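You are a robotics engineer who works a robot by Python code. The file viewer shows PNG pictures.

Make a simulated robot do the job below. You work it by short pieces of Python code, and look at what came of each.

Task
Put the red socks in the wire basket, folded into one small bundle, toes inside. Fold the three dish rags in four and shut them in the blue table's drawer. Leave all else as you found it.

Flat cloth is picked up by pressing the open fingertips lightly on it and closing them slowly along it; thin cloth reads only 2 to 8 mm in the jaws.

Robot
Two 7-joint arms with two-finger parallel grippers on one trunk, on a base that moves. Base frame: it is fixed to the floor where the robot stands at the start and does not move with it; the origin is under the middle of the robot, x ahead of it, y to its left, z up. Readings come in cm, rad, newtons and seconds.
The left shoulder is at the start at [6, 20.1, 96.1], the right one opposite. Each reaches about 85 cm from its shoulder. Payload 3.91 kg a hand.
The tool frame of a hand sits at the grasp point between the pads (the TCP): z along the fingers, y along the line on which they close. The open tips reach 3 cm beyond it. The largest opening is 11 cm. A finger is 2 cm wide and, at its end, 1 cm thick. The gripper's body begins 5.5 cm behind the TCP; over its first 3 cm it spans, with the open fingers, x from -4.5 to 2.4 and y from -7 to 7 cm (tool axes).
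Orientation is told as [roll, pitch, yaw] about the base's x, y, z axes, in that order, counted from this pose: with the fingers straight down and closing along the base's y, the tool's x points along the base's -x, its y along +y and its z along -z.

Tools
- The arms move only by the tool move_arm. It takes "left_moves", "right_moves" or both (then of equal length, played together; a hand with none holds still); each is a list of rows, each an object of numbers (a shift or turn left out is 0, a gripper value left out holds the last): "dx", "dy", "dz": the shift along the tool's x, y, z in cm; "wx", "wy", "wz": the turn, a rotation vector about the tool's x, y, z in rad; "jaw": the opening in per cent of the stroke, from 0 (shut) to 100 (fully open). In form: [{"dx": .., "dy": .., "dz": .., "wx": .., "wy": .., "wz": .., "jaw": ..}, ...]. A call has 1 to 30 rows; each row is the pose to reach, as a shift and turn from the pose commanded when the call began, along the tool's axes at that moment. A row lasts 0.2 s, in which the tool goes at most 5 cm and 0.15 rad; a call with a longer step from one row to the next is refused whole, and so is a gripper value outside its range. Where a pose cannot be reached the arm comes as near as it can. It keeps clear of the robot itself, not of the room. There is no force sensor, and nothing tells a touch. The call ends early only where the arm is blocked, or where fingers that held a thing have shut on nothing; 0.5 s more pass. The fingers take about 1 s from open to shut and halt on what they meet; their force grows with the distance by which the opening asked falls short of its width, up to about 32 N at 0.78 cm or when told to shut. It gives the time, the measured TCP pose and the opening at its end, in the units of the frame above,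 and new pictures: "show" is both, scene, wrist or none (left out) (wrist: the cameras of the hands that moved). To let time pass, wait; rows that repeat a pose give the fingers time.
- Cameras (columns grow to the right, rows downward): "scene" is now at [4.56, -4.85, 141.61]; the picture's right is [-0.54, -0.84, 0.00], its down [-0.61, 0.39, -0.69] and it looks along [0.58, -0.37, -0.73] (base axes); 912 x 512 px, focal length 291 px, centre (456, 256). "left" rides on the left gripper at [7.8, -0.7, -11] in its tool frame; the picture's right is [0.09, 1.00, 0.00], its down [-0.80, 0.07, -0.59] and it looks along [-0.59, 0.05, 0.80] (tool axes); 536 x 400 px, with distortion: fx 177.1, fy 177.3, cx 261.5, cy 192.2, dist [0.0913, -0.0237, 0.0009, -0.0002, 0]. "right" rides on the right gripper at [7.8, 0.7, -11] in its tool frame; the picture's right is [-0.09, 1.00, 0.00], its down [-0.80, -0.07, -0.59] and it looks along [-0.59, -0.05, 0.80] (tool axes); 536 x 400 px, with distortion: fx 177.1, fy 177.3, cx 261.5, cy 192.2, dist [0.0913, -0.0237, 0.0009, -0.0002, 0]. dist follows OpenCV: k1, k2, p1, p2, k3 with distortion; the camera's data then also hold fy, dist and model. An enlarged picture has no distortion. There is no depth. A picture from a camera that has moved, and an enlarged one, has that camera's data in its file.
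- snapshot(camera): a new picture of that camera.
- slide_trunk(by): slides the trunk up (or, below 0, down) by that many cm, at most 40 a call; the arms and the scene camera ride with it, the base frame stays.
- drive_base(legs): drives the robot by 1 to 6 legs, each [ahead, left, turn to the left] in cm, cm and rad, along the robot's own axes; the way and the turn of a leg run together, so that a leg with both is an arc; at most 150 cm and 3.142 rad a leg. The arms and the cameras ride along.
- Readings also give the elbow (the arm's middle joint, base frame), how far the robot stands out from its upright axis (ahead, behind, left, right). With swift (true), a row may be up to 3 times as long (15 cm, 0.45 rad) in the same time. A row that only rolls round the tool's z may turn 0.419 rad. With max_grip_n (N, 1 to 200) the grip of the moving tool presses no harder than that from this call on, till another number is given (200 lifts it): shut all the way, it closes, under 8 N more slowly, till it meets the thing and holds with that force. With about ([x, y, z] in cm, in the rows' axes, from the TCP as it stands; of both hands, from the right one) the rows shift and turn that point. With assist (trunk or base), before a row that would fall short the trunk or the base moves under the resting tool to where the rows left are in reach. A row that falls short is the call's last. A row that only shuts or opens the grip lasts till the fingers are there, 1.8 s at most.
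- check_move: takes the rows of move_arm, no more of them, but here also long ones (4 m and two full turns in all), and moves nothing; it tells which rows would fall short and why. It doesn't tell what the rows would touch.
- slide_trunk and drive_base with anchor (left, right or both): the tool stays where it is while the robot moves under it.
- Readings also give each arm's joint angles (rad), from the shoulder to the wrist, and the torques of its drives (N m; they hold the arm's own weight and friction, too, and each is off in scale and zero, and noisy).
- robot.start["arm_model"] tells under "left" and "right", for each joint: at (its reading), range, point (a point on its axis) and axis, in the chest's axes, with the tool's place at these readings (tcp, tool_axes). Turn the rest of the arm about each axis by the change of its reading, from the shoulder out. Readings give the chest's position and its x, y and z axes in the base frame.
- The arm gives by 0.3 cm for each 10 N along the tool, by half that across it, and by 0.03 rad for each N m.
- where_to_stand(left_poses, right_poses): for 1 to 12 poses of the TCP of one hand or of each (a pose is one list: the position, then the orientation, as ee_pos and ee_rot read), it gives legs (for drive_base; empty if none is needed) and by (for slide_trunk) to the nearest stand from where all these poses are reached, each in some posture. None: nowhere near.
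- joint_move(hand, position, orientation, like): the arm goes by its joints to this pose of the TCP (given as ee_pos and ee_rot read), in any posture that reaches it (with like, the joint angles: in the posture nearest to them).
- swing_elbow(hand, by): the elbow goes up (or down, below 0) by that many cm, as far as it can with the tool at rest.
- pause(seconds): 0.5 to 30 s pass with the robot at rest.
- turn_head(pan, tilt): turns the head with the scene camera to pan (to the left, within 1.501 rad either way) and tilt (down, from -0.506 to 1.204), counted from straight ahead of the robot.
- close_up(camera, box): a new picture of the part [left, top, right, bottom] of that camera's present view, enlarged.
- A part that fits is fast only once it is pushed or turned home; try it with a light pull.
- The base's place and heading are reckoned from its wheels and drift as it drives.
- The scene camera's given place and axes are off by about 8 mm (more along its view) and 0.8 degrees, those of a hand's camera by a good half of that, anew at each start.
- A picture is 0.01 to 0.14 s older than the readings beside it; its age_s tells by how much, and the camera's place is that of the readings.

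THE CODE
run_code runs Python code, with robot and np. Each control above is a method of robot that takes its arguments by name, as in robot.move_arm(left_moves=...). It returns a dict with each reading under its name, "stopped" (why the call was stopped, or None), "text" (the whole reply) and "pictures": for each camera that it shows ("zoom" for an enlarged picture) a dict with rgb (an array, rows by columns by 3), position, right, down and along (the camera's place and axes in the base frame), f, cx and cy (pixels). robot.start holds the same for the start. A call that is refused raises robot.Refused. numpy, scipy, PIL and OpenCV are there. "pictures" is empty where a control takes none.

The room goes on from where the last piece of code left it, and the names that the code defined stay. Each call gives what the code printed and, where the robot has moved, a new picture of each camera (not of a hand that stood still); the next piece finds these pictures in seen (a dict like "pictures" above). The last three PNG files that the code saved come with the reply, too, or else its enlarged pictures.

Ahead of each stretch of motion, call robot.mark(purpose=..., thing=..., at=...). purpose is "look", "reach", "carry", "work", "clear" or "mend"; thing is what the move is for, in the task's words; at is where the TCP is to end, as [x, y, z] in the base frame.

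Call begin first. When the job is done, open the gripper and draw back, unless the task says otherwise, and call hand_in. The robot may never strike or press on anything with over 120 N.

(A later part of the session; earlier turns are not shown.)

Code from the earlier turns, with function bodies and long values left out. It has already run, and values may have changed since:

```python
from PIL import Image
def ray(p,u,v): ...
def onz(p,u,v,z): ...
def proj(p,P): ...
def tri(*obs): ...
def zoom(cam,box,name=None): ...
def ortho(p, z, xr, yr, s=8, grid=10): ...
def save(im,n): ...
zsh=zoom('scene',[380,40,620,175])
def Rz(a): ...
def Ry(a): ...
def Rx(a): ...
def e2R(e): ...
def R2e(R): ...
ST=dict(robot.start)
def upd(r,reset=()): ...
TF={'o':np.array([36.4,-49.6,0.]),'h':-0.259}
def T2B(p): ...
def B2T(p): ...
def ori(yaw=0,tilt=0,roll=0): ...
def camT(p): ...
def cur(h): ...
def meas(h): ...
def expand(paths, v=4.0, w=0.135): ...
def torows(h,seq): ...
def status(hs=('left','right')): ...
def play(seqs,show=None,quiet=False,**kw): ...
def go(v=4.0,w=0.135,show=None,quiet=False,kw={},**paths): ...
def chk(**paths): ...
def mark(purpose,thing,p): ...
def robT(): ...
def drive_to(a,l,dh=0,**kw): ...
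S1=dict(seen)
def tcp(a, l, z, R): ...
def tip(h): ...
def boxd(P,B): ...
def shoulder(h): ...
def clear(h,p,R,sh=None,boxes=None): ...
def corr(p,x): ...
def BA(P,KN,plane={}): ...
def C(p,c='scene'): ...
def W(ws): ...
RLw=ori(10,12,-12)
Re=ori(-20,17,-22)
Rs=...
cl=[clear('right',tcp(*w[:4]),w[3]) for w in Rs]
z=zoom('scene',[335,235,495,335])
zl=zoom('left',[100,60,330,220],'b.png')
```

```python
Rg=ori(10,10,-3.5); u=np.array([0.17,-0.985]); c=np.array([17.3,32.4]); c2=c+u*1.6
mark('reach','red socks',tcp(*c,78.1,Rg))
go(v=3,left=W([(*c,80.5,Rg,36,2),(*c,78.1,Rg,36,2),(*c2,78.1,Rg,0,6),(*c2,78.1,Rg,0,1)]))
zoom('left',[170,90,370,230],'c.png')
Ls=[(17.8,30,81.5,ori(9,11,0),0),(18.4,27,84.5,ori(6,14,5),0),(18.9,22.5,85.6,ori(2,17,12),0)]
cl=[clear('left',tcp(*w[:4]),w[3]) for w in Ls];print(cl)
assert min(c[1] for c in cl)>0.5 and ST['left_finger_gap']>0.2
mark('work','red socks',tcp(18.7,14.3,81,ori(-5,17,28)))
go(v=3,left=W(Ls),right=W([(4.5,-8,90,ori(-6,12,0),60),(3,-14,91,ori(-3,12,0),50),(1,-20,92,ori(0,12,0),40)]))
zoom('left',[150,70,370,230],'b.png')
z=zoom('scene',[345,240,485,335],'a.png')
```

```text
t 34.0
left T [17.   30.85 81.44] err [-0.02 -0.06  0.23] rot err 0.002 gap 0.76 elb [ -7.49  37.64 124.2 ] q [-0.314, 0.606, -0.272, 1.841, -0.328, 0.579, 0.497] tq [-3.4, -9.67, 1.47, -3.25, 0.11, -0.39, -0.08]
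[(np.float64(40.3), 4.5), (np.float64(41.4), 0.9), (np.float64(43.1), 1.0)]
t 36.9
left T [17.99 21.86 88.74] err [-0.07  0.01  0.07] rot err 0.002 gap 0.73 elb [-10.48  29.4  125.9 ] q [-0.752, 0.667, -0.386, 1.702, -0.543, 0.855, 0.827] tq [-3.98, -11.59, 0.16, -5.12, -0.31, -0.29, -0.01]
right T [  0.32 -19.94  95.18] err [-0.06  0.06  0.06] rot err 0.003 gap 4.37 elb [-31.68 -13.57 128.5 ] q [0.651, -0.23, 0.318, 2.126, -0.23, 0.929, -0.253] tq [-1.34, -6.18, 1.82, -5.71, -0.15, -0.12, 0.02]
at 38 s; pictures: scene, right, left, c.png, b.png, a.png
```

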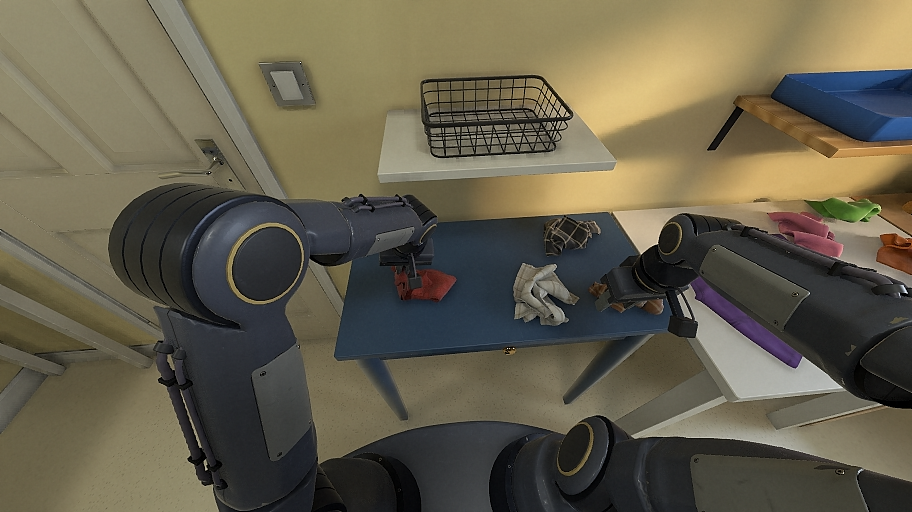

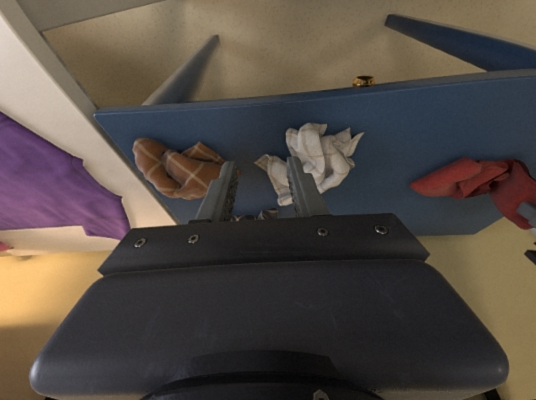

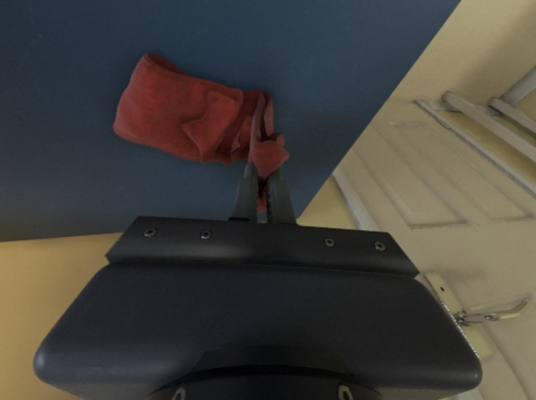

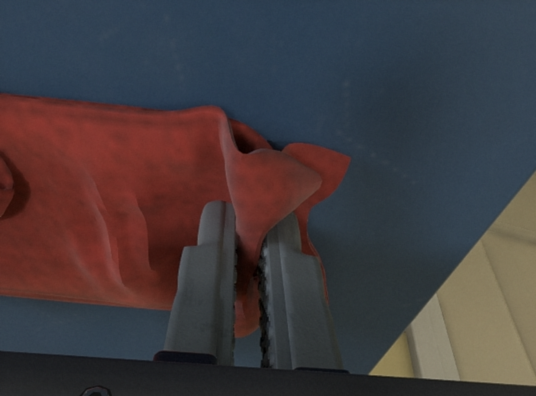

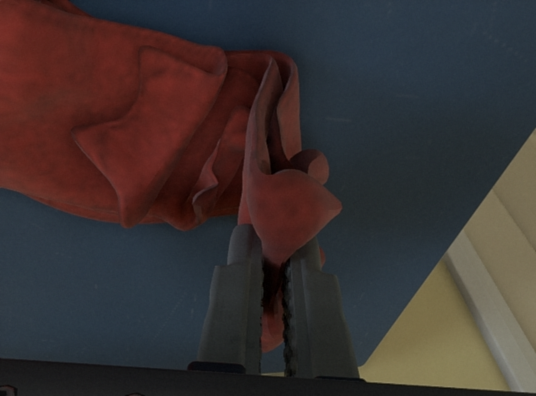

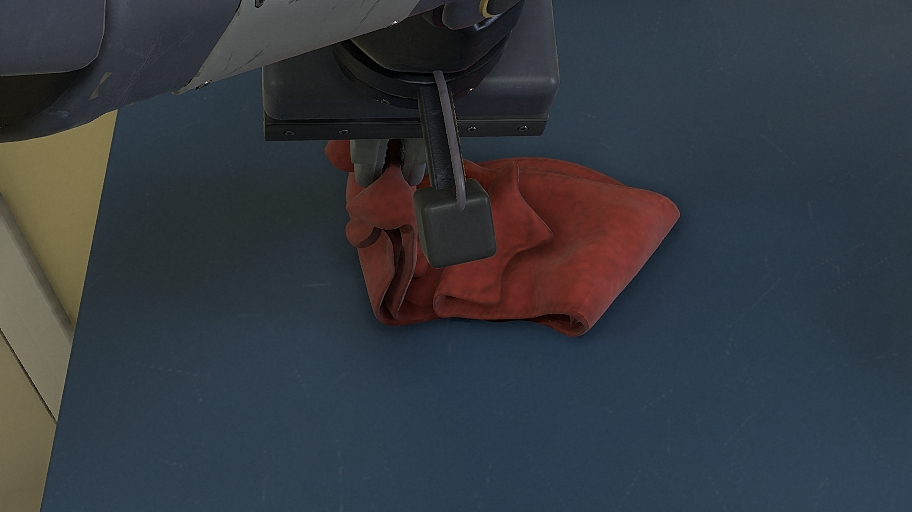

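```python
Ls=[(19,18.3,84.3,ori(-2,17,20),0),(18.8,15.2,81.8,ori(-5,17,28),0),(18.7,14.2,80.4,ori(-5,17,32),0)]
cl=[clear('left',tcp(*w[:4]),w[3]) for w in Ls];print(cl)
assert min(c[1] for c in cl)>0.5
go(v=2.5,left=W(Ls))
zoom('left',[150,70,370,230],'b.png')
z=zoom('scene',[365,245,485,325],'a.png')
zoom('right',[380,130,536,240],'c.png');
```

```text
[(np.float64(45.5), 2.1), (np.float64(47.7), 5.0), (np.float64(49.0), 6.8)]
t 41.3
left T [17.71 12.68 83.15] err [-0.11 -0.    0.05] rot err 0.003 gap 0.73 elb [ -8.31  16.52 119.4 ] q [-0.949, 1.077, -0.407, 1.443, -0.599, 1.086, 1.021] tq [-4.1, -15.67, -1.16, -4.46, -0.48, -0.01, -0.06]
at 43 s; pictures: scene, left, b.png, a.png, c.png
```

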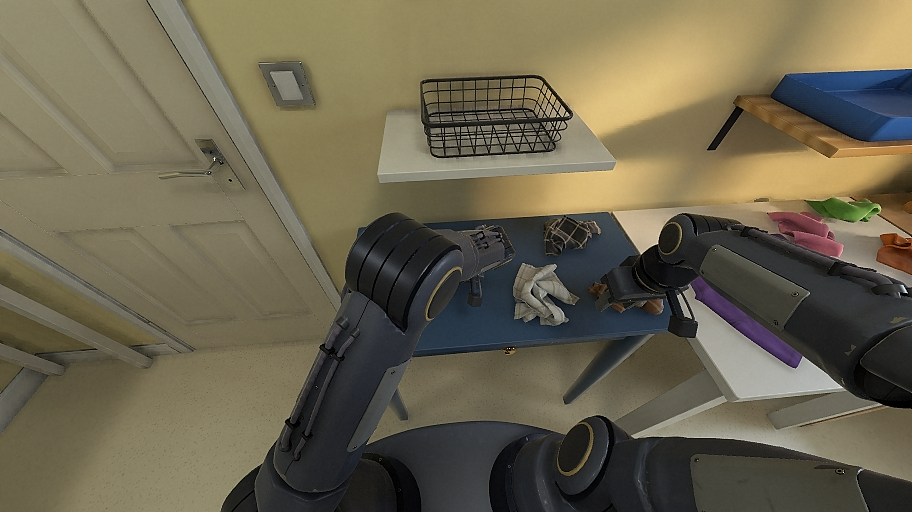

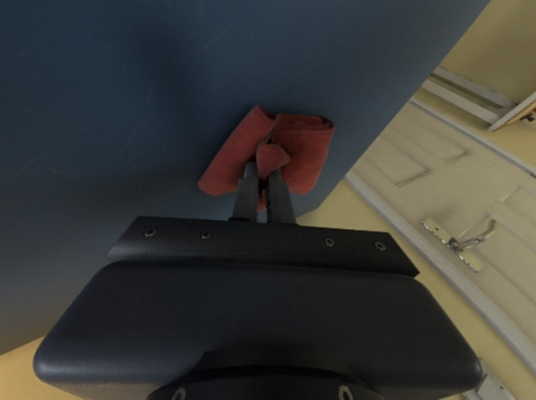

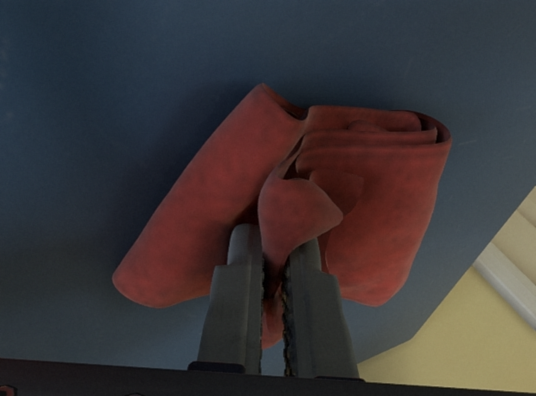

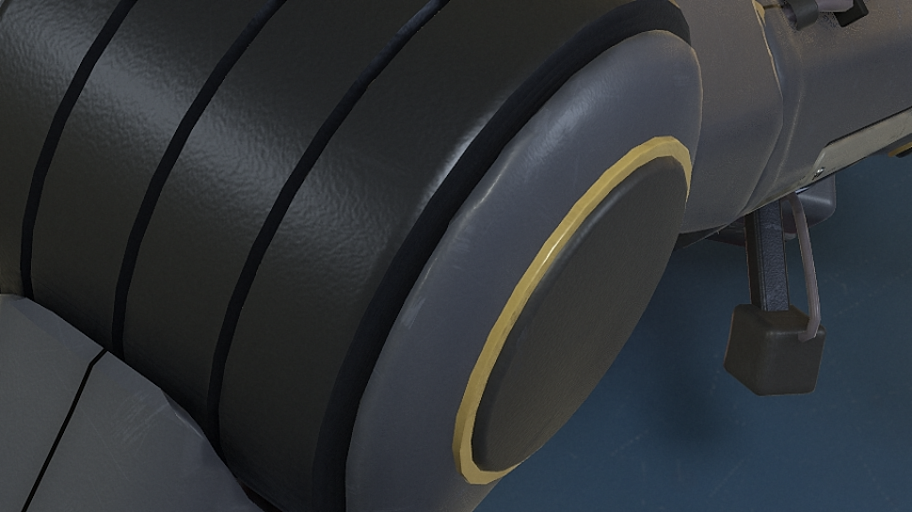

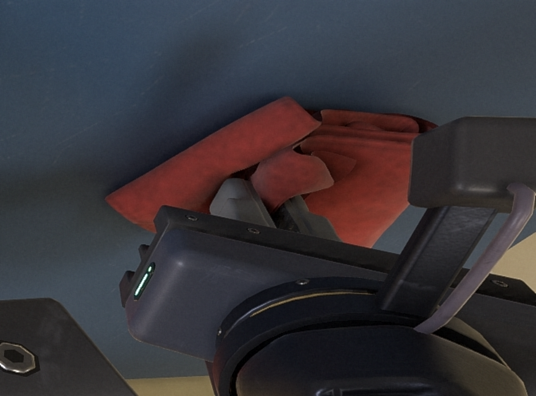

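```python
Re=ori(-5,17,32)
Ls=[(18.7,14.0,80.4,Re,22,2),(18.5,11.3,80.9,Re,24,2),(17.5,9.5,84,ori(-8,17,28),40),(13,14,87,ori(-45,10,8),80),(12,16,87,ori(-70,0,-8),100)]
cl=[clear('left',tcp(*w[:4]),w[3]) for w in Ls];print(cl)
chk(left=W(Ls))
Ls2=Ls[:3]+[(13,14,87,ori(40,10,8),80),(12,16,87,ori(80,0,10),100)]
chk(left=W(Ls2))
mark('clear','red socks',tcp(*Ls[2][:4]))
go(v=3,left=W(Ls[:3]))
zoom('left',[170,70,390,230],'b.png')
zoom('right',[380,130,536,240],'c.png');
zb=zoom('scene',[400,60,590,170],'a.png')
```

```text
[(np.float64(49.1), 6.8), (np.float64(50.8), 6.5), (np.float64(50.0), 4.9), (np.float64(41.1), 4.9), (np.float64(46.3), -2.1)]
every row is in reach
every row is in reach
t 48.1
left T [16.48  8.12 86.86] err [-0.06 -0.09  0.06] rot err 0.006 gap 4.43 elb [ -9.96  16.91 120.8 ] q [-0.995, 1.025, -0.351, 1.386, -0.567, 1.15, 0.962] tq [-4.09, -14.75, -0.94, -5.64, -0.43, 0.13, 0.0]
at 48 s; pictures: scene, left, b.png, c.png, a.png
```

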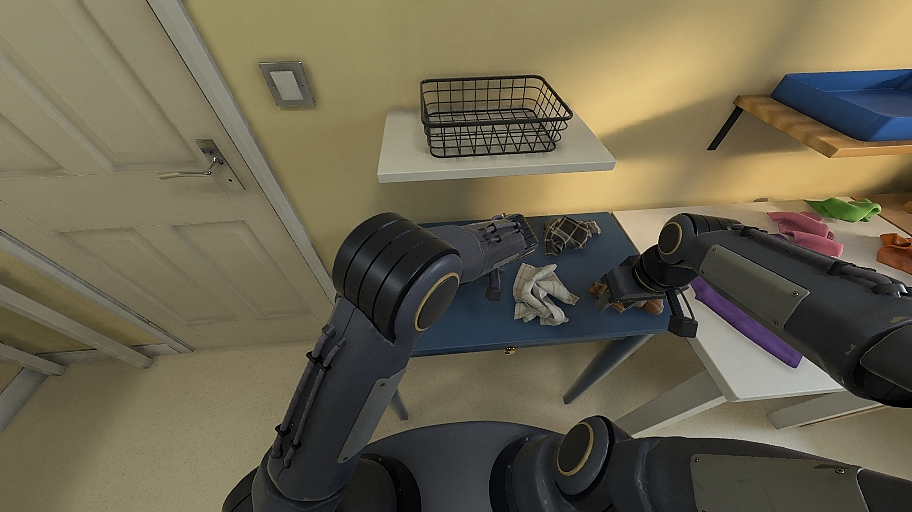

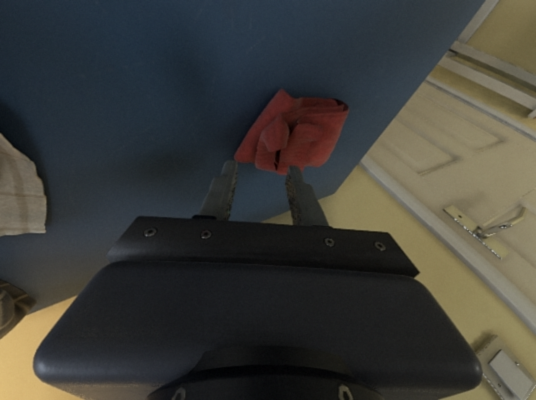

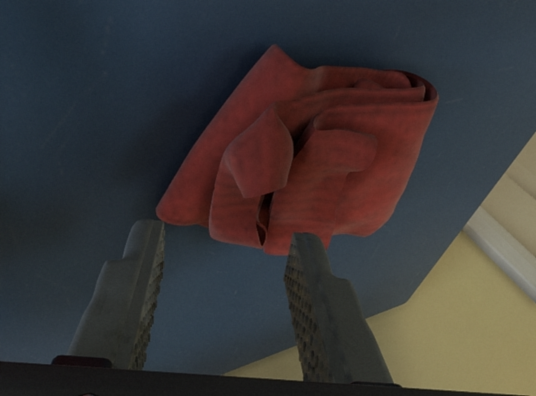

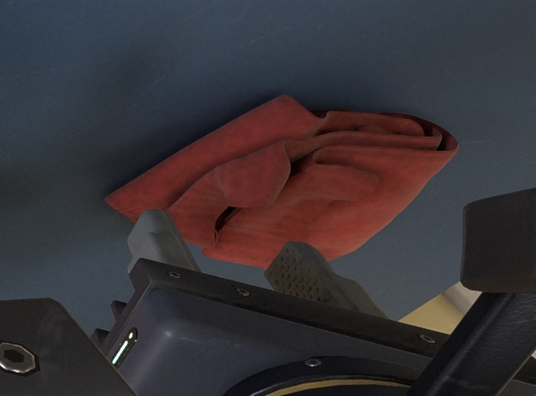

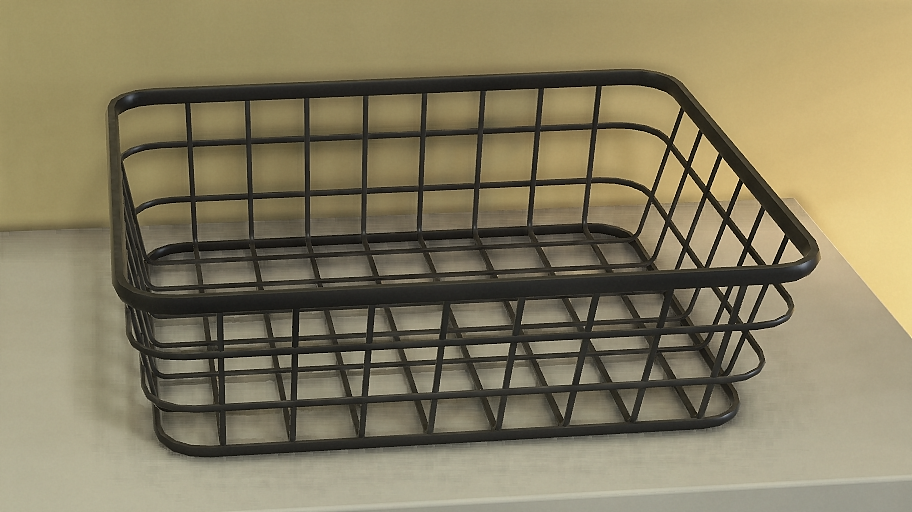

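```python
zl=zoom('left',[170,70,390,230]); zr=zoom('right',[380,130,536,240])
save(np.hstack([ortho(C(zl,'left'),79,(8,30),(4,28),18,2),ortho(C(zr,'right'),79,(8,30),(4,28),18,2)]),'a.png')
Cs=C(zsh);Cb=C(zb)
for n,a,b in [('rim BL',(214,122),(117,103)),('rim BR',(536,88),(655,76)),('rim FR',(683,172),(812,264)),('rim FL',(305,218),(138,298)),('bot FL',(318,323),(178,450)),('bot FR',(637,275),(733,412))]:
    print(n,tri((Cs,*a),(Cb,*b)))
print('shelf',tri((C(S1['scene']),387,111),(Cs,90,226)),tri((C(S1['scene']),378,175),(Cs,175,383)),tri((C(S1['scene']),616,162),(Cs,813,289)))
for z in(111,112): print([onz(Cb,*q,z) for q in[(178,452),(733,414),(160,250),(625,230)]])
def pose6(p,R): return [float(x) for x in T2B(p)]+[float(x) for x in R2e(Rz(TF['h'])@R)]
for h,R in(('left',ori(-90,0,20)),('left',ori(90,0,-20)),('right',ori(90,0,-20)),('right',ori(-90,0,20))):
    print(h,R[:,2],robot.where_to_stand(**{h+'_poses':[pose6(tcp(32,2,114,R),R),pose6(tcp(32,2,128,R),R),pose6(tcp(15,2,128,R),R)]})['text'])
print(ST['trunk travel left (down, up)'])
```

```text
rim BL (array([ 41.73,  13.85, 119.99]), [0.01, 0.01])
rim BR (array([ 43.32, -11.44, 119.62]), [0.02, 0.02])
rim FR (array([ 24.  , -12.2 , 119.16]), [0.04, 0.04])
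rim FL (array([ 23.26,  13.4 , 119.49]), [0.01, 0.01])
bot FL (array([ 23.8 ,  12.34, 113.08]), [0.04, 0.04])
bot FR (array([ 24.9 , -11.01, 112.73]), [0.03, 0.03])
shelf (array([ 44.91,  22.81, 113.33]), [0.0, 0.0]) (array([ 19.04,  22.78, 112.92]), [0.01, 0.01]) (array([ 18.72, -20.48, 112.88]), [0.02, 0.02])
[array([ 27.2 ,  12.31, 111.  ]), array([ 27.72, -12.35, 111.  ]), array([ 47.66,  12.38, 111.  ]), array([ 47.27, -12.65, 111.  ])]
[array([ 25.45,  12.32, 112.  ]), array([ 25.96, -11.54, 112.  ]), array([ 45.25,  12.39, 112.  ]), array([ 44.88, -11.83, 112.  ])]
left [ 0.34  0.   -0.94] legs: [[22.5, -15.0, 0.0], [0.0, 0.0, -0.262]]
by: 10.0
left [ 0.34 -0.   -0.94] legs: [[22.5, -15.0, 0.0], [0.0, 0.0, -0.262]]
by: 10.0
right [ 0.34 -0.   -0.94] legs: [[15.0, -7.5, 0.0], [0.0, 0.0, 0.524]]
by: 10.0
right [ 0.34  0.   -0.94] legs: [[15.0, -7.5, 0.0], [0.0, 0.0, 0.524]]
by: 10.0
[-40.5, 18.5]
at 48 s; pictures: scene, a.png
```

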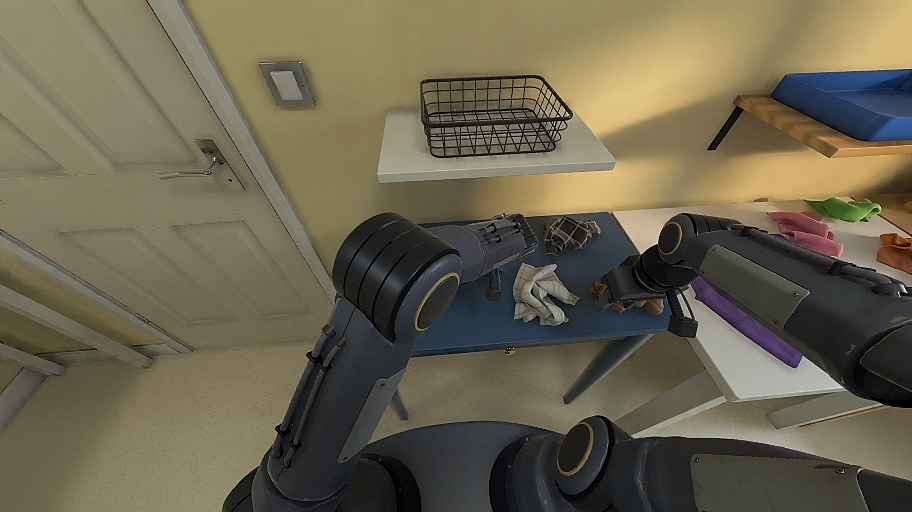

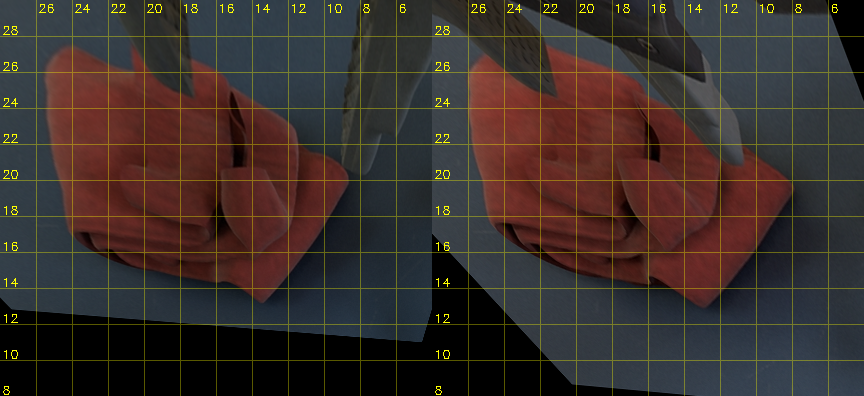

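```python
SHELF=np.array([[18.8,-21.5,110.0],[47,22.8,113]])
def dense_clear(h,ws,sh=None):
    s=expand({h:W(ws)},v=2)[h]; c=[clear(h,p,R,sh) for p,R,j in s]
    return max(x[0] for x in c),min(x[1] for x in c)
Rs=[(6,-12,89,ori(25,16,0),70),(13,-2,85,ori(58,22,-4),100),(18,8,82,ori(82,24,-6),100),(19.2,16.3,81.3,ori(84,22,-4),100)]
Ls=[(11,16,87,ori(-4,15,16),40),(6,27,89,ori(0,12,5),40),(3,33,90,ori(0,12,0),40),(2,35,90,ori(0,12,0),40)]
print(dense_clear('right',Rs),dense_clear('left',Ls),clear('right',tcp(19.4,16.3,78.1,ori(84,18)),ori(84,18)))
chk(left=W(Ls),right=W(Rs))
assert dense_clear('right',Rs)[1]>1
mark('reach','red socks',tcp(19.4,16.3,78.1,ori(84,18)))
go(left=W(Ls),right=W(Rs))
zr=zoom('right',[140,60,400,240],'b.png')
z=zoom('scene',[365,245,485,325],'a.png')
```

```text
(np.float64(45.2), 1.5) (np.float64(48.1), 5.5) (np.float64(47.2), 2.1)
every row is in reach
t 52.6
left T [ 1.35 34.98 93.19] err [-0.03 -0.02  0.07] rot err 0.004 gap 4.43 elb [-28.31  47.12 127.  ] q [-0.717, -0.096, -0.48, 2.236, -0.543, 0.934, 0.511] tq [-1.2, -0.78, 1.98, -5.52, -0.07, -0.33, 0.01]
right T [18.8  15.13 84.32] err [-0.07 -0.08 -0.09] rot err 0.005 gap 10.99 elb [ -0.55 -14.32 117.6 ] q [-0.002, 0.829, 0.529, 1.618, -0.614, 0.745, -0.654] tq [-5.18, -16.12, 4.62, -3.95, 0.01, -0.35, -0.04]
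at 53 s; pictures: scene, right, left, b.png, a.png
```

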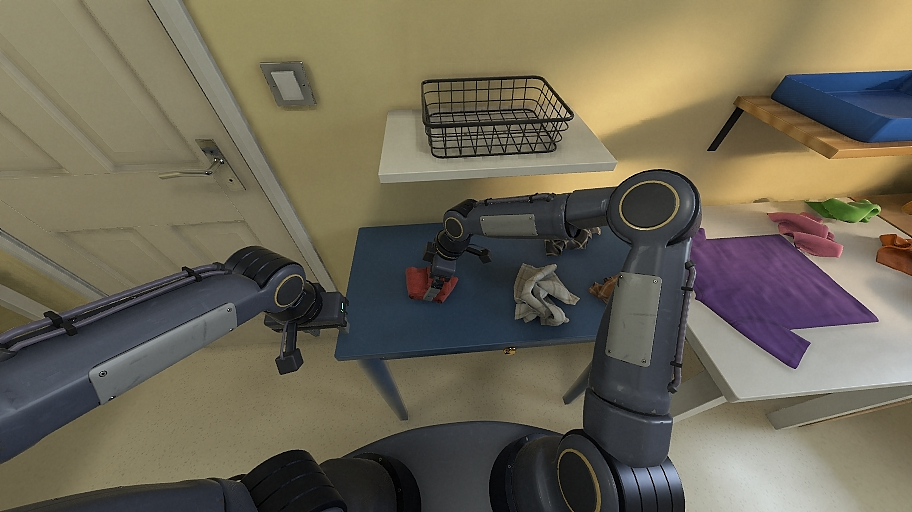

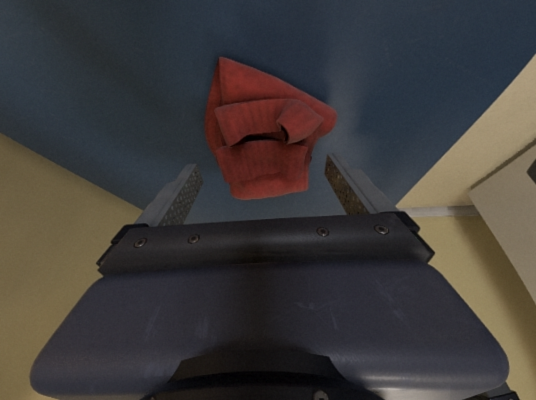

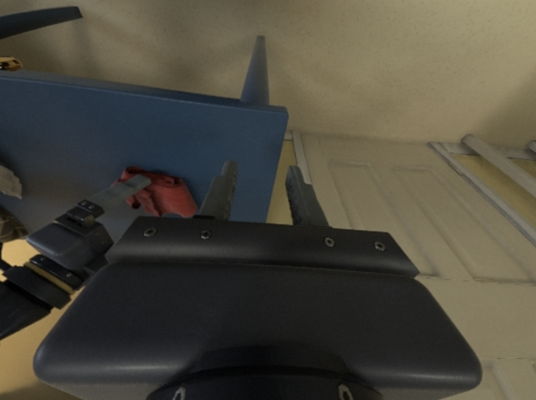

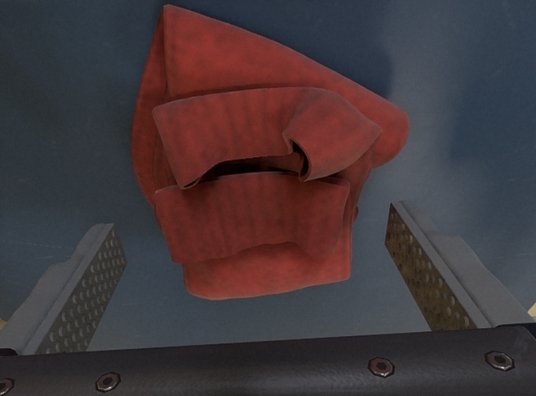

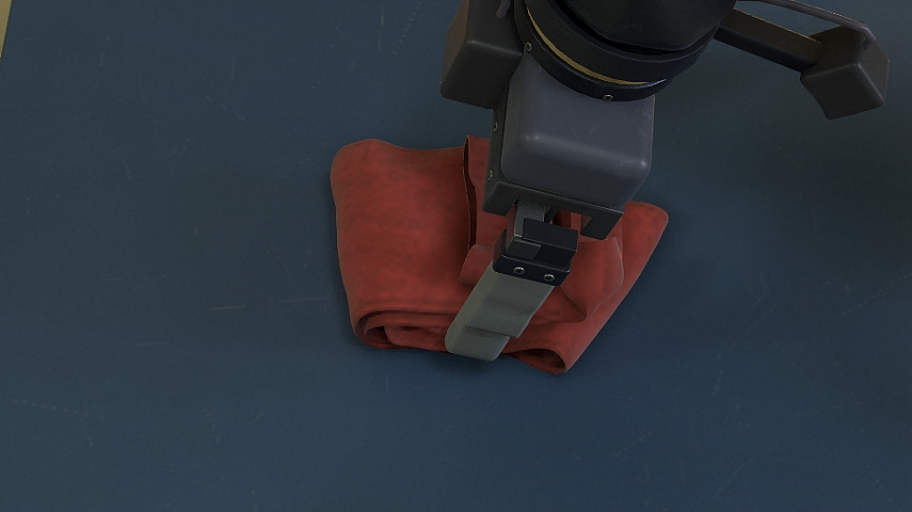

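```python
Rg=ori(84,18)
go(right=W([(19.4,16.6,78.1,Rg,100,3)]))
go(right=[(None,None,36,8),(None,None,36,1)])
zr=zoom('right',[160,80,380,240],'b.png')
z=zoom('scene',[365,245,485,325],'a.png')
```

```text
t 54.1
right T [19.35 15.66 81.2 ] err [ 0.05 -0.02 -0.03] rot err 0.002 gap 10.99 elb [  1.68 -12.59 115.3 ] q [-0.035, 0.934, 0.497, 1.522, -0.616, 0.829, -0.681] tq [-5.83, -16.25, 4.67, -4.05, 0.1, -0.1, -0.04]
t 59.4
right T [19.34 15.65 81.28] err [ 0.03 -0.02  0.05] rot err 0.006 gap 4.0 elb [  1.63 -12.4  115.4 ] q [-0.038, 0.93, 0.494, 1.522, -0.62, 0.831, -0.679] tq [-5.18, -15.77, 4.15, -3.82, -0.04, -0.13, -0.01]
at 60 s; pictures: scene, right, b.png, a.png
```

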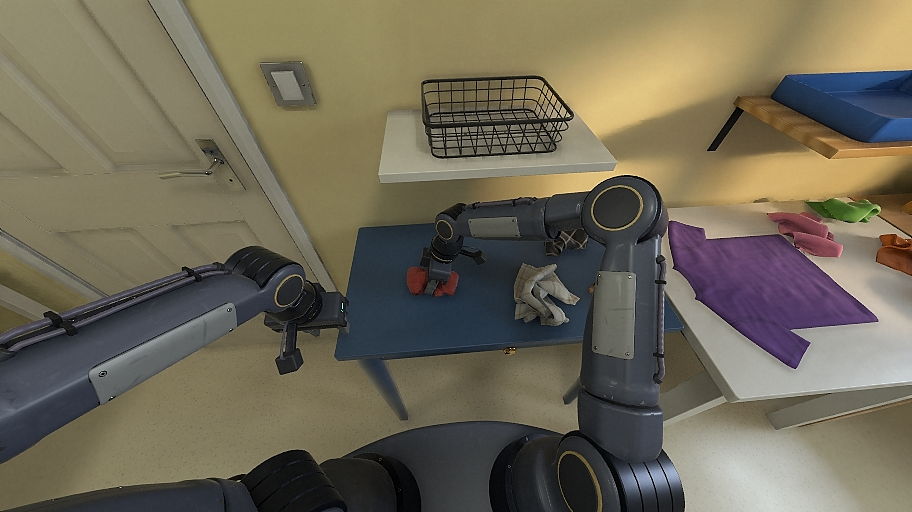

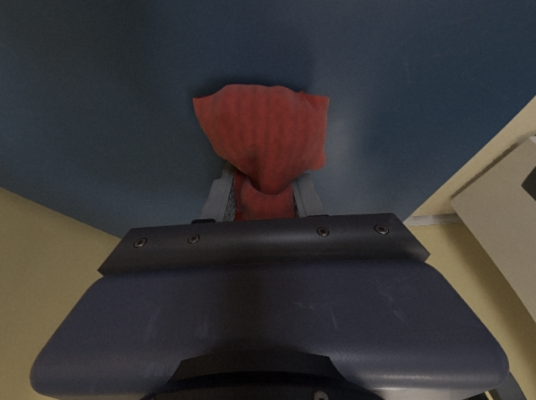

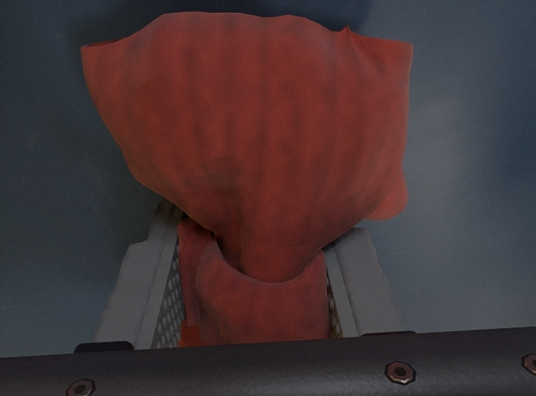

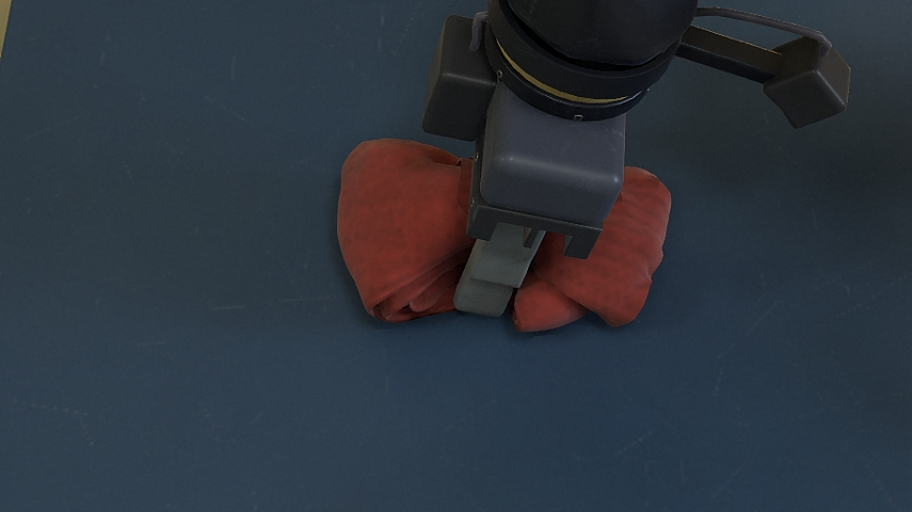

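```python
go(right=W([(19.4,16.6,78.12,Rg,22,2),(19.4,16.6,78.15,Rg,22,1)]),quiet=True)
Rs=[(17.5,15.5,81,ori(82,20,-3),22),(12,12,86,ori(65,20,-3),22),(7,8,93,ori(45,20,0),22)]
print(dense_clear('right',Rs)); assert dense_clear('right',Rs)[1]>0.5
mark('carry','red socks',tcp(32,2,114.5,ori(0,25)))
go(v=3,right=W(Rs))
zr=zoom('right',[140,60,400,240],'b.png')
uv=proj(C(robot.snapshot(camera='scene')['pictures']['scene']),tip('right'))[0]
z=zoom('scene',[uv[0]-70,uv[1]-45,uv[0]+70,uv[1]+45],'a.png')
```

```text
(np.float64(45.5), 2.1)
STOPPED stopped in row 8 (right hand): the held thing left the tool; the commanded pose is now the measured one
time: 63.6
left_ee_pos: [46.66, -16.13, 93.19]
left_ee_rot: [0.002, -0.206, -0.258]
left_finger_gap: 4.43
left_joint angles: [-0.717, -0.094, -0.482, 2.234, -0.541, 0.934, 0.508]
left_joint torques: [-1.31, -0.67, 1.9, -5.28, -0.09, -0.36, 0.07]
left_elbow: [21.2, 3.1, 127.0]
right_ee_pos: [46.32, -43.4, 93.81]
right_ee_rot: [-0.017, -0.354, 0.642]
right_finger_gap: 2.38
right_joint angles: [-0.093, 0.278, 0.445, 2.016, -0.445, 0.756, -0.113]
right_joint torques: [-2.69, -9.21, 2.94, -5.34, 0.0, -0.36, -0.03]
right_elbow: [16.4, -61.8, 126.9]
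right joints allow a turn about the tool's z of: [3.316, -3.491]
trunk travel left (down, up): [-40.5, 18.5]
robot x, y, heading: [9.12, -28.71, -0.25]
stands out: [44.0, 29.0, 41.0, 38.0]
chest position: [9.35, -28.52, 96.08]
chest axes: [[0.9681, -0.2505, -0.001], [0.2505, 0.9681, -0.0002], [0.001, 0.0, 1.0]]
head pan, tilt: [-0.098, 0.85]
stopped in row 8 (right hand): the held thing left the tool; the commanded pose is now the measured one
t 63.6
right T [ 8.    8.53 93.81] err [0. 0. 0.] rot err 0.000 gap 2.38 elb [-16.21 -16.92 126.9 ] q [-0.093, 0.278, 0.445, 2.016, -0.445, 0.756, -0.113] tq [-2.69, -9.21, 2.94, -5.34, 0.0, -0.36, -0.03]
at 65 s; pictures: scene, right, b.png, a.png
```

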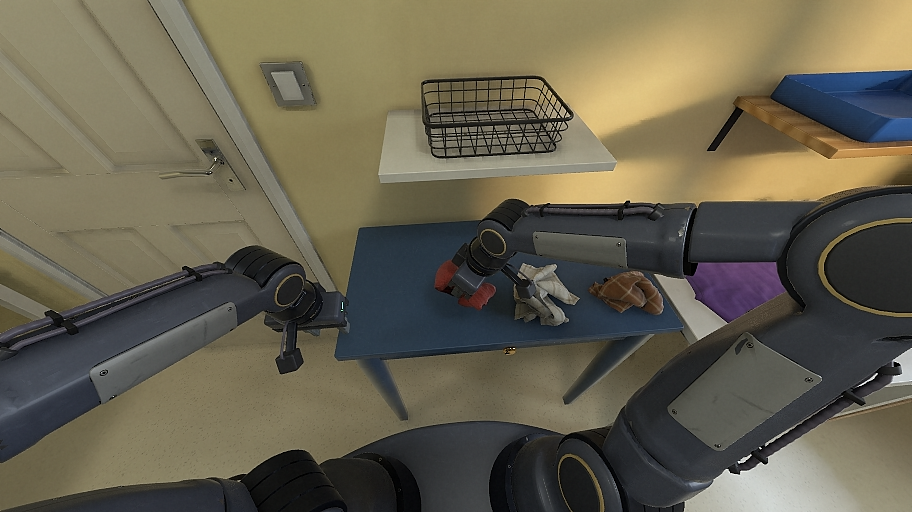

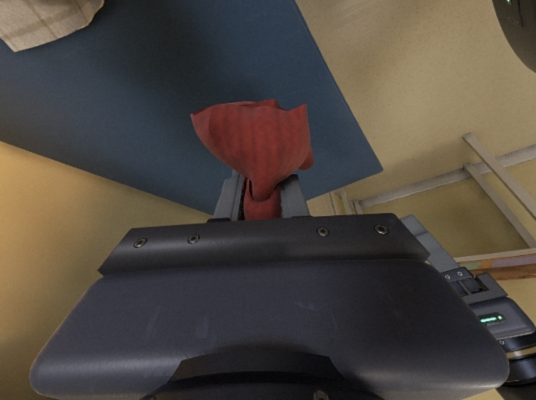

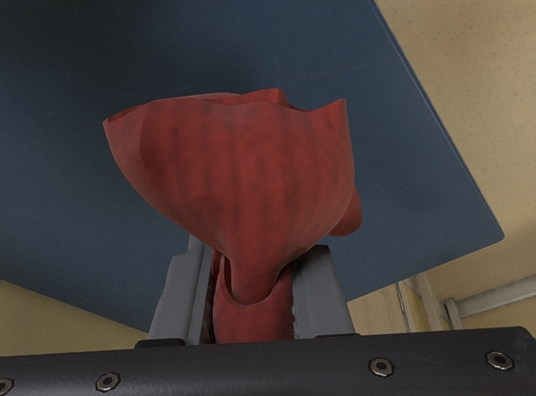

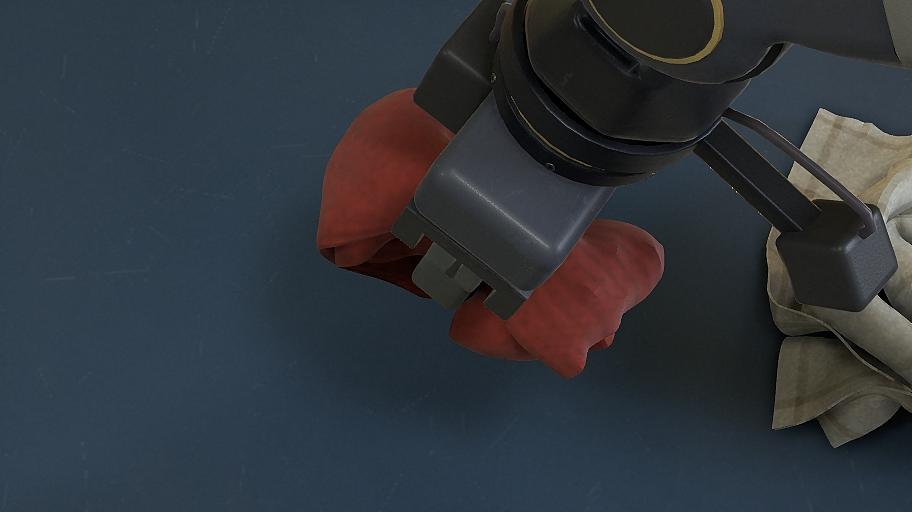

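```python
go(right=W([(7,8,92,ori(46,20,0),13,2)]))
r=upd(robot.slide_trunk(by=18),('left','right')); print(r['stopped']); status()
Rs=[(8,5,119,ori(22,22),13),(13,3,125.5,ori(6,23),13),(22,2,126.5,ori(2,23),13),(30,1.5,125.5,ori(0,23),13),(33,1.5,121.5,ori(0,22),13)]
print([clear('right',tcp(*w[:4]),w[3]) for w in Rs])
chk(right=W(Rs+[(33,1.5,113.5,ori(0,20),13)]))
```

```text
t 68.9
right T [ 6.3   7.23 95.09] err [ 0.01 -0.03 -0.04] rot err 0.005 gap 1.78 elb [-19.06 -17.46 127.5 ] q [-0.093, 0.192, 0.443, 2.053, -0.4, 0.792, -0.052] tq [-3.12, -8.45, 2.65, -5.83, -0.05, -0.23, 0.1]
None
left T [  1.36  35.   111.12] err [0. 0. 0.] rot err 0.000 gap 4.43 elb [-28.19  47.05 145.  ] q [-0.719, -0.093, -0.485, 2.234, -0.543, 0.932, 0.51] tq [-1.42, -0.92, 2.24, -5.93, 0.01, -0.29, -0.02]
right T [  6.29   7.28 113.01] err [0. 0. 0.] rot err 0.000 gap 1.78 elb [-19.06 -17.46 145.5 ] q [-0.099, 0.192, 0.438, 2.054, -0.4, 0.791, -0.051] tq [-2.63, -8.35, 2.68, -5.99, 0.02, -0.24, -0.02]
[(np.float64(38.0), 16.6), (np.float64(45.4), 19.6), (np.float64(52.2), 18.5), (np.float64(57.7), 17.5), (np.float64(58.4), 13.5)]
every row is in reach
at 72 s; pictures: scene, right, left
```

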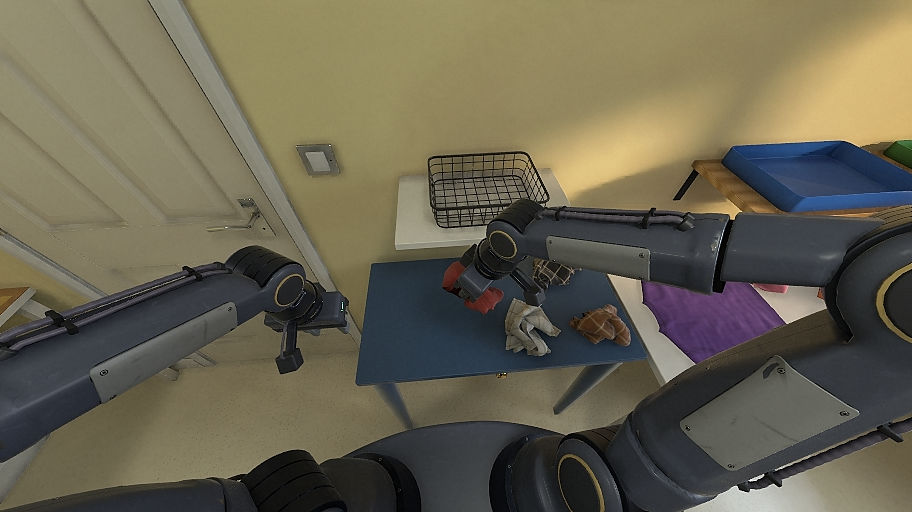

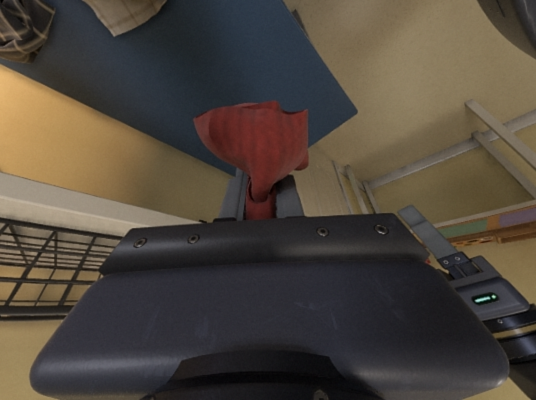

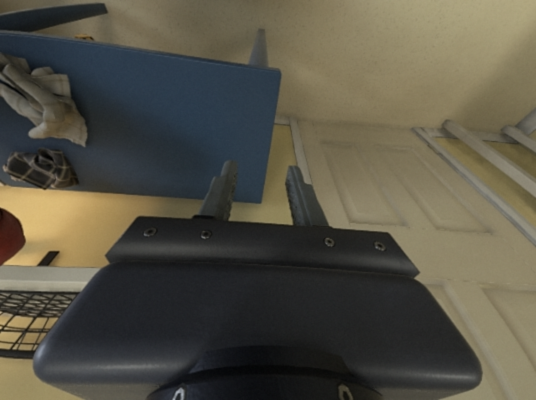

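```python
S3=dict(seen)
zb2=zoom('scene',[390,145,580,252],'a.png')
go(v=4,right=W(Rs))
zr=zoom('right',[100,20,440,240],'b.png')
z=zoom('scene',[390,120,580,252],'c.png')
```

```text
t 79.5
right T [ 31.8    1.44 124.81] err [-0.08 -0.06  0.19] rot err 0.005 gap 1.7 elb [ -4.4  -11.51 140.  ] q [-0.195, 0.691, 0.307, 0.925, -0.675, 1.34, 0.436] tq [-5.84, -16.37, 2.66, -6.21, -0.33, -0.26, 0.03]
at 80 s; pictures: scene, right, a.png, b.png, c.png
```

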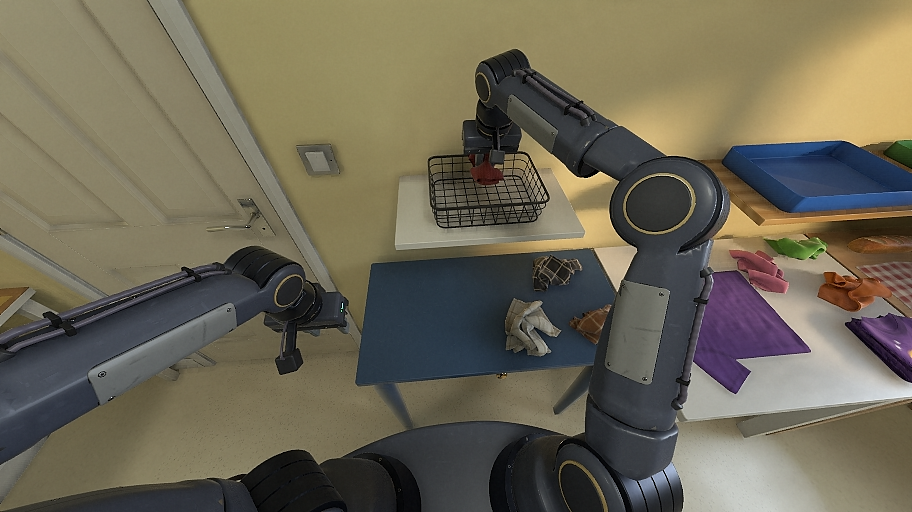

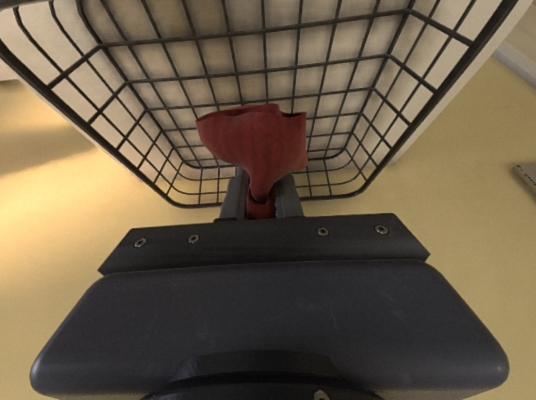

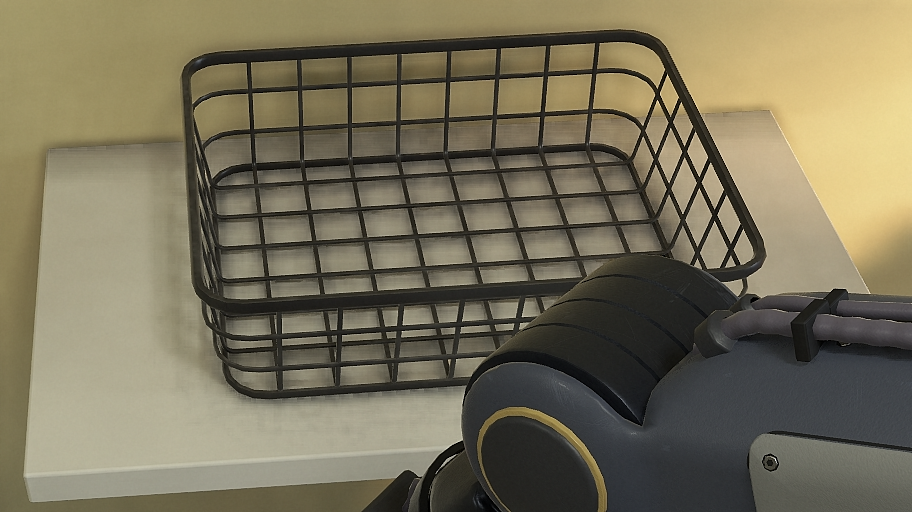

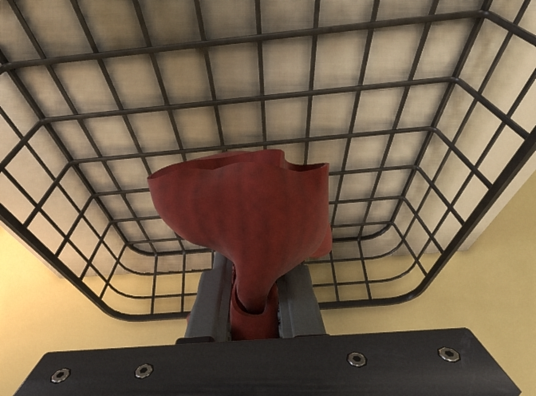

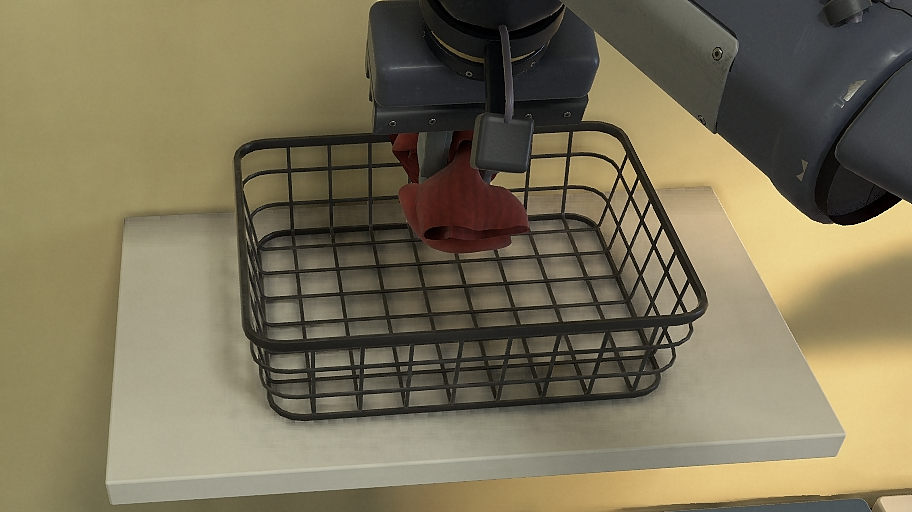

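```python
Cz=C(z);Cb=C(zb)
print('shelf BL',tri((C(zb2),48,150),(C(S1['scene']),387,111)),'FL',tri((C(zb2),25,478),(C(S1['scene']),378,175)))
print('rim FL',tri((Cz,262,343),(Cb,138,298)),'rim FR',tri((Cz,698,310),(Cb,812,264)),'rim BL',tri((Cz,243,148),(Cb,117,103)))
print('back wire top',tri((Cz,288,147),(Cb,187,102)),'bottom',tri((Cz,294,235),(Cb,196,245)),'front wire bottom',tri((Cz,313,413),(Cb,223,447)))
```

```text
shelf BL (array([ 46.22,  22.88, 112.82]), [0.12, 0.12]) FL (array([ 19.47,  22.88, 112.63]), [0.0, 0.0])
rim FL (array([ 22.52,  13.36, 119.81]), [0.03, 0.03]) rim FR (array([ 23.26, -11.68, 119.48]), [0.15, 0.15]) rim BL (array([ 43.71,  13.81, 119.37]), [0.08, 0.08])
back wire top (array([ 43.63,  10.67, 119.31]), [0.02, 0.02]) bottom (array([ 41.66,  10.64, 113.65]), [0.0, 0.0]) front wire bottom (array([ 23.99,  10.55, 112.95]), [0.05, 0.05])
at 80 s; pictures: none, as the robot has not moved
```

```python
Rp=ori(0,19)
go(v=3,right=W([(33,1.5,116,Rp,13),(33,1.5,113.9,Rp,13,2)]))
mark('clear','red socks',tcp(26,0,126,ori(0,20)))
go(v=3,right=W([(33,1.5,114.0,Rp,95,5),(32.5,1.5,119,Rp,100,2),(30,1.5,124,ori(0,18),100)]))
zr=zoom('right',[140,0,400,190],'b.png')
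z=zoom('scene',[425,155,555,230],'c.png')
```

```text
t 84.6
right T [ 31.98   1.43 117.31] err [-0.04 -0.07  0.28] rot err 0.004 gap 1.7 elb [ -2.91 -12.46 138.6 ] q [-0.126, 0.738, 0.319, 1.068, -0.693, 1.211, 0.49] tq [-5.74, -15.81, 2.63, -4.9, -0.24, -0.13, 0.09]
t 88.4
right T [ 28.96   1.47 127.33] err [-0.11 -0.03  0.2 ] rot err 0.008 gap 10.99 elb [ -5.39 -11.67 140.9 ] q [-0.215, 0.653, 0.328, 0.904, -0.649, 1.471, 0.431] tq [-5.52, -15.08, 2.47, -5.68, -0.32, -0.17, 0.02]
at 88 s; pictures: scene, right, b.png, c.png
```

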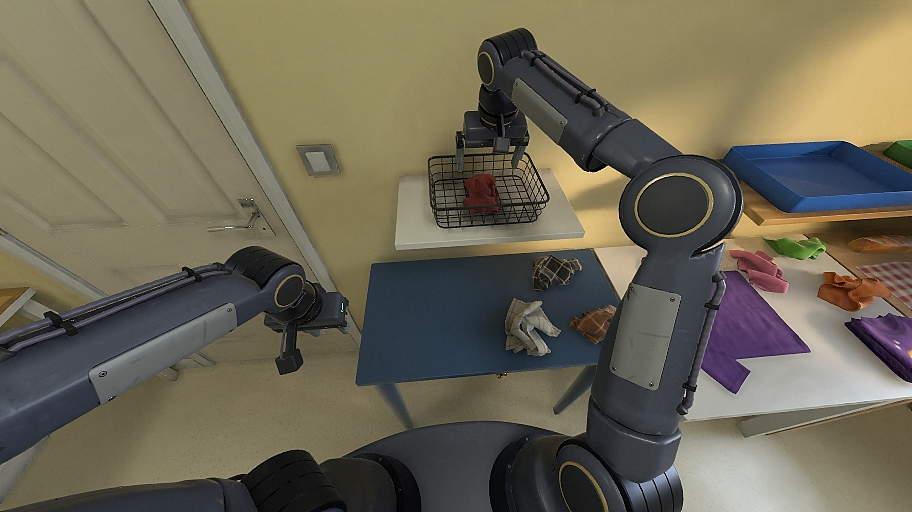

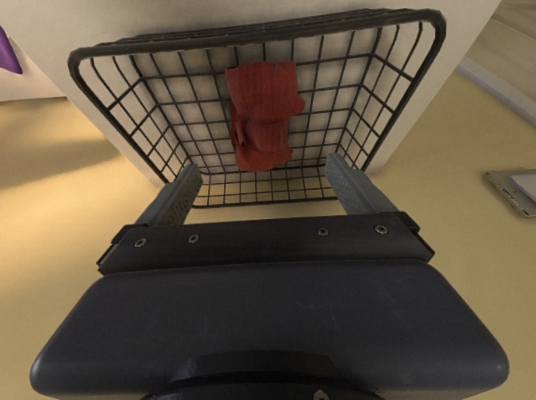

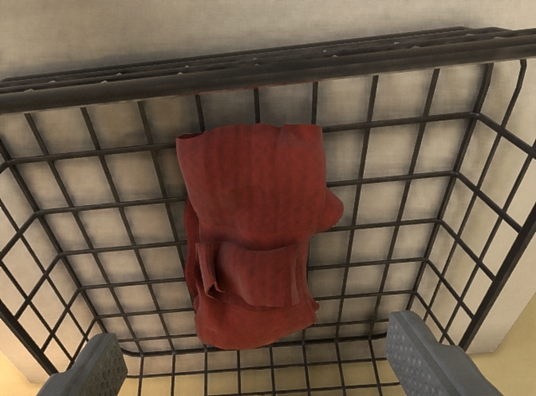

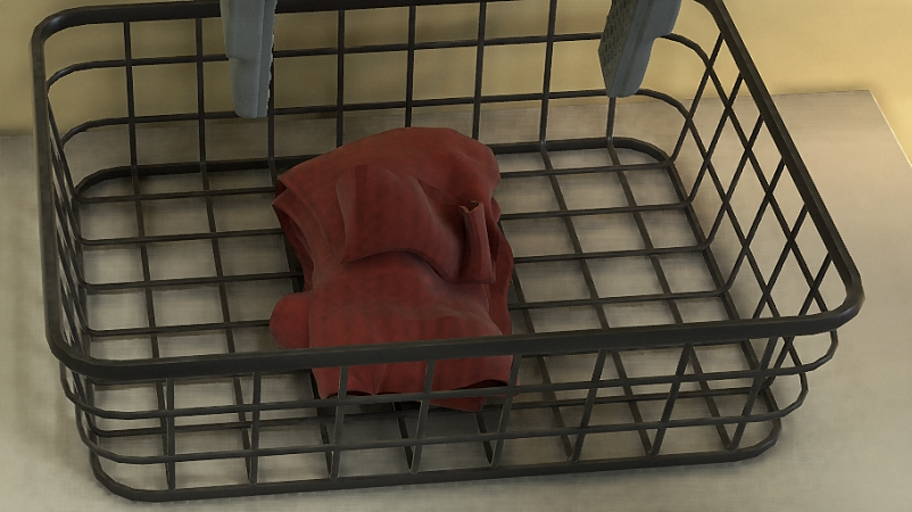

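```python
zw_hi=zoom('scene',[470,292,590,360],'a.png')
zd_hi=zoom('scene',[510,247,605,300],'b.png')
zoom('left',[0,30,120,200],'c.png');
```

```text
at 88 s; pictures: a.png, b.png, c.png
```

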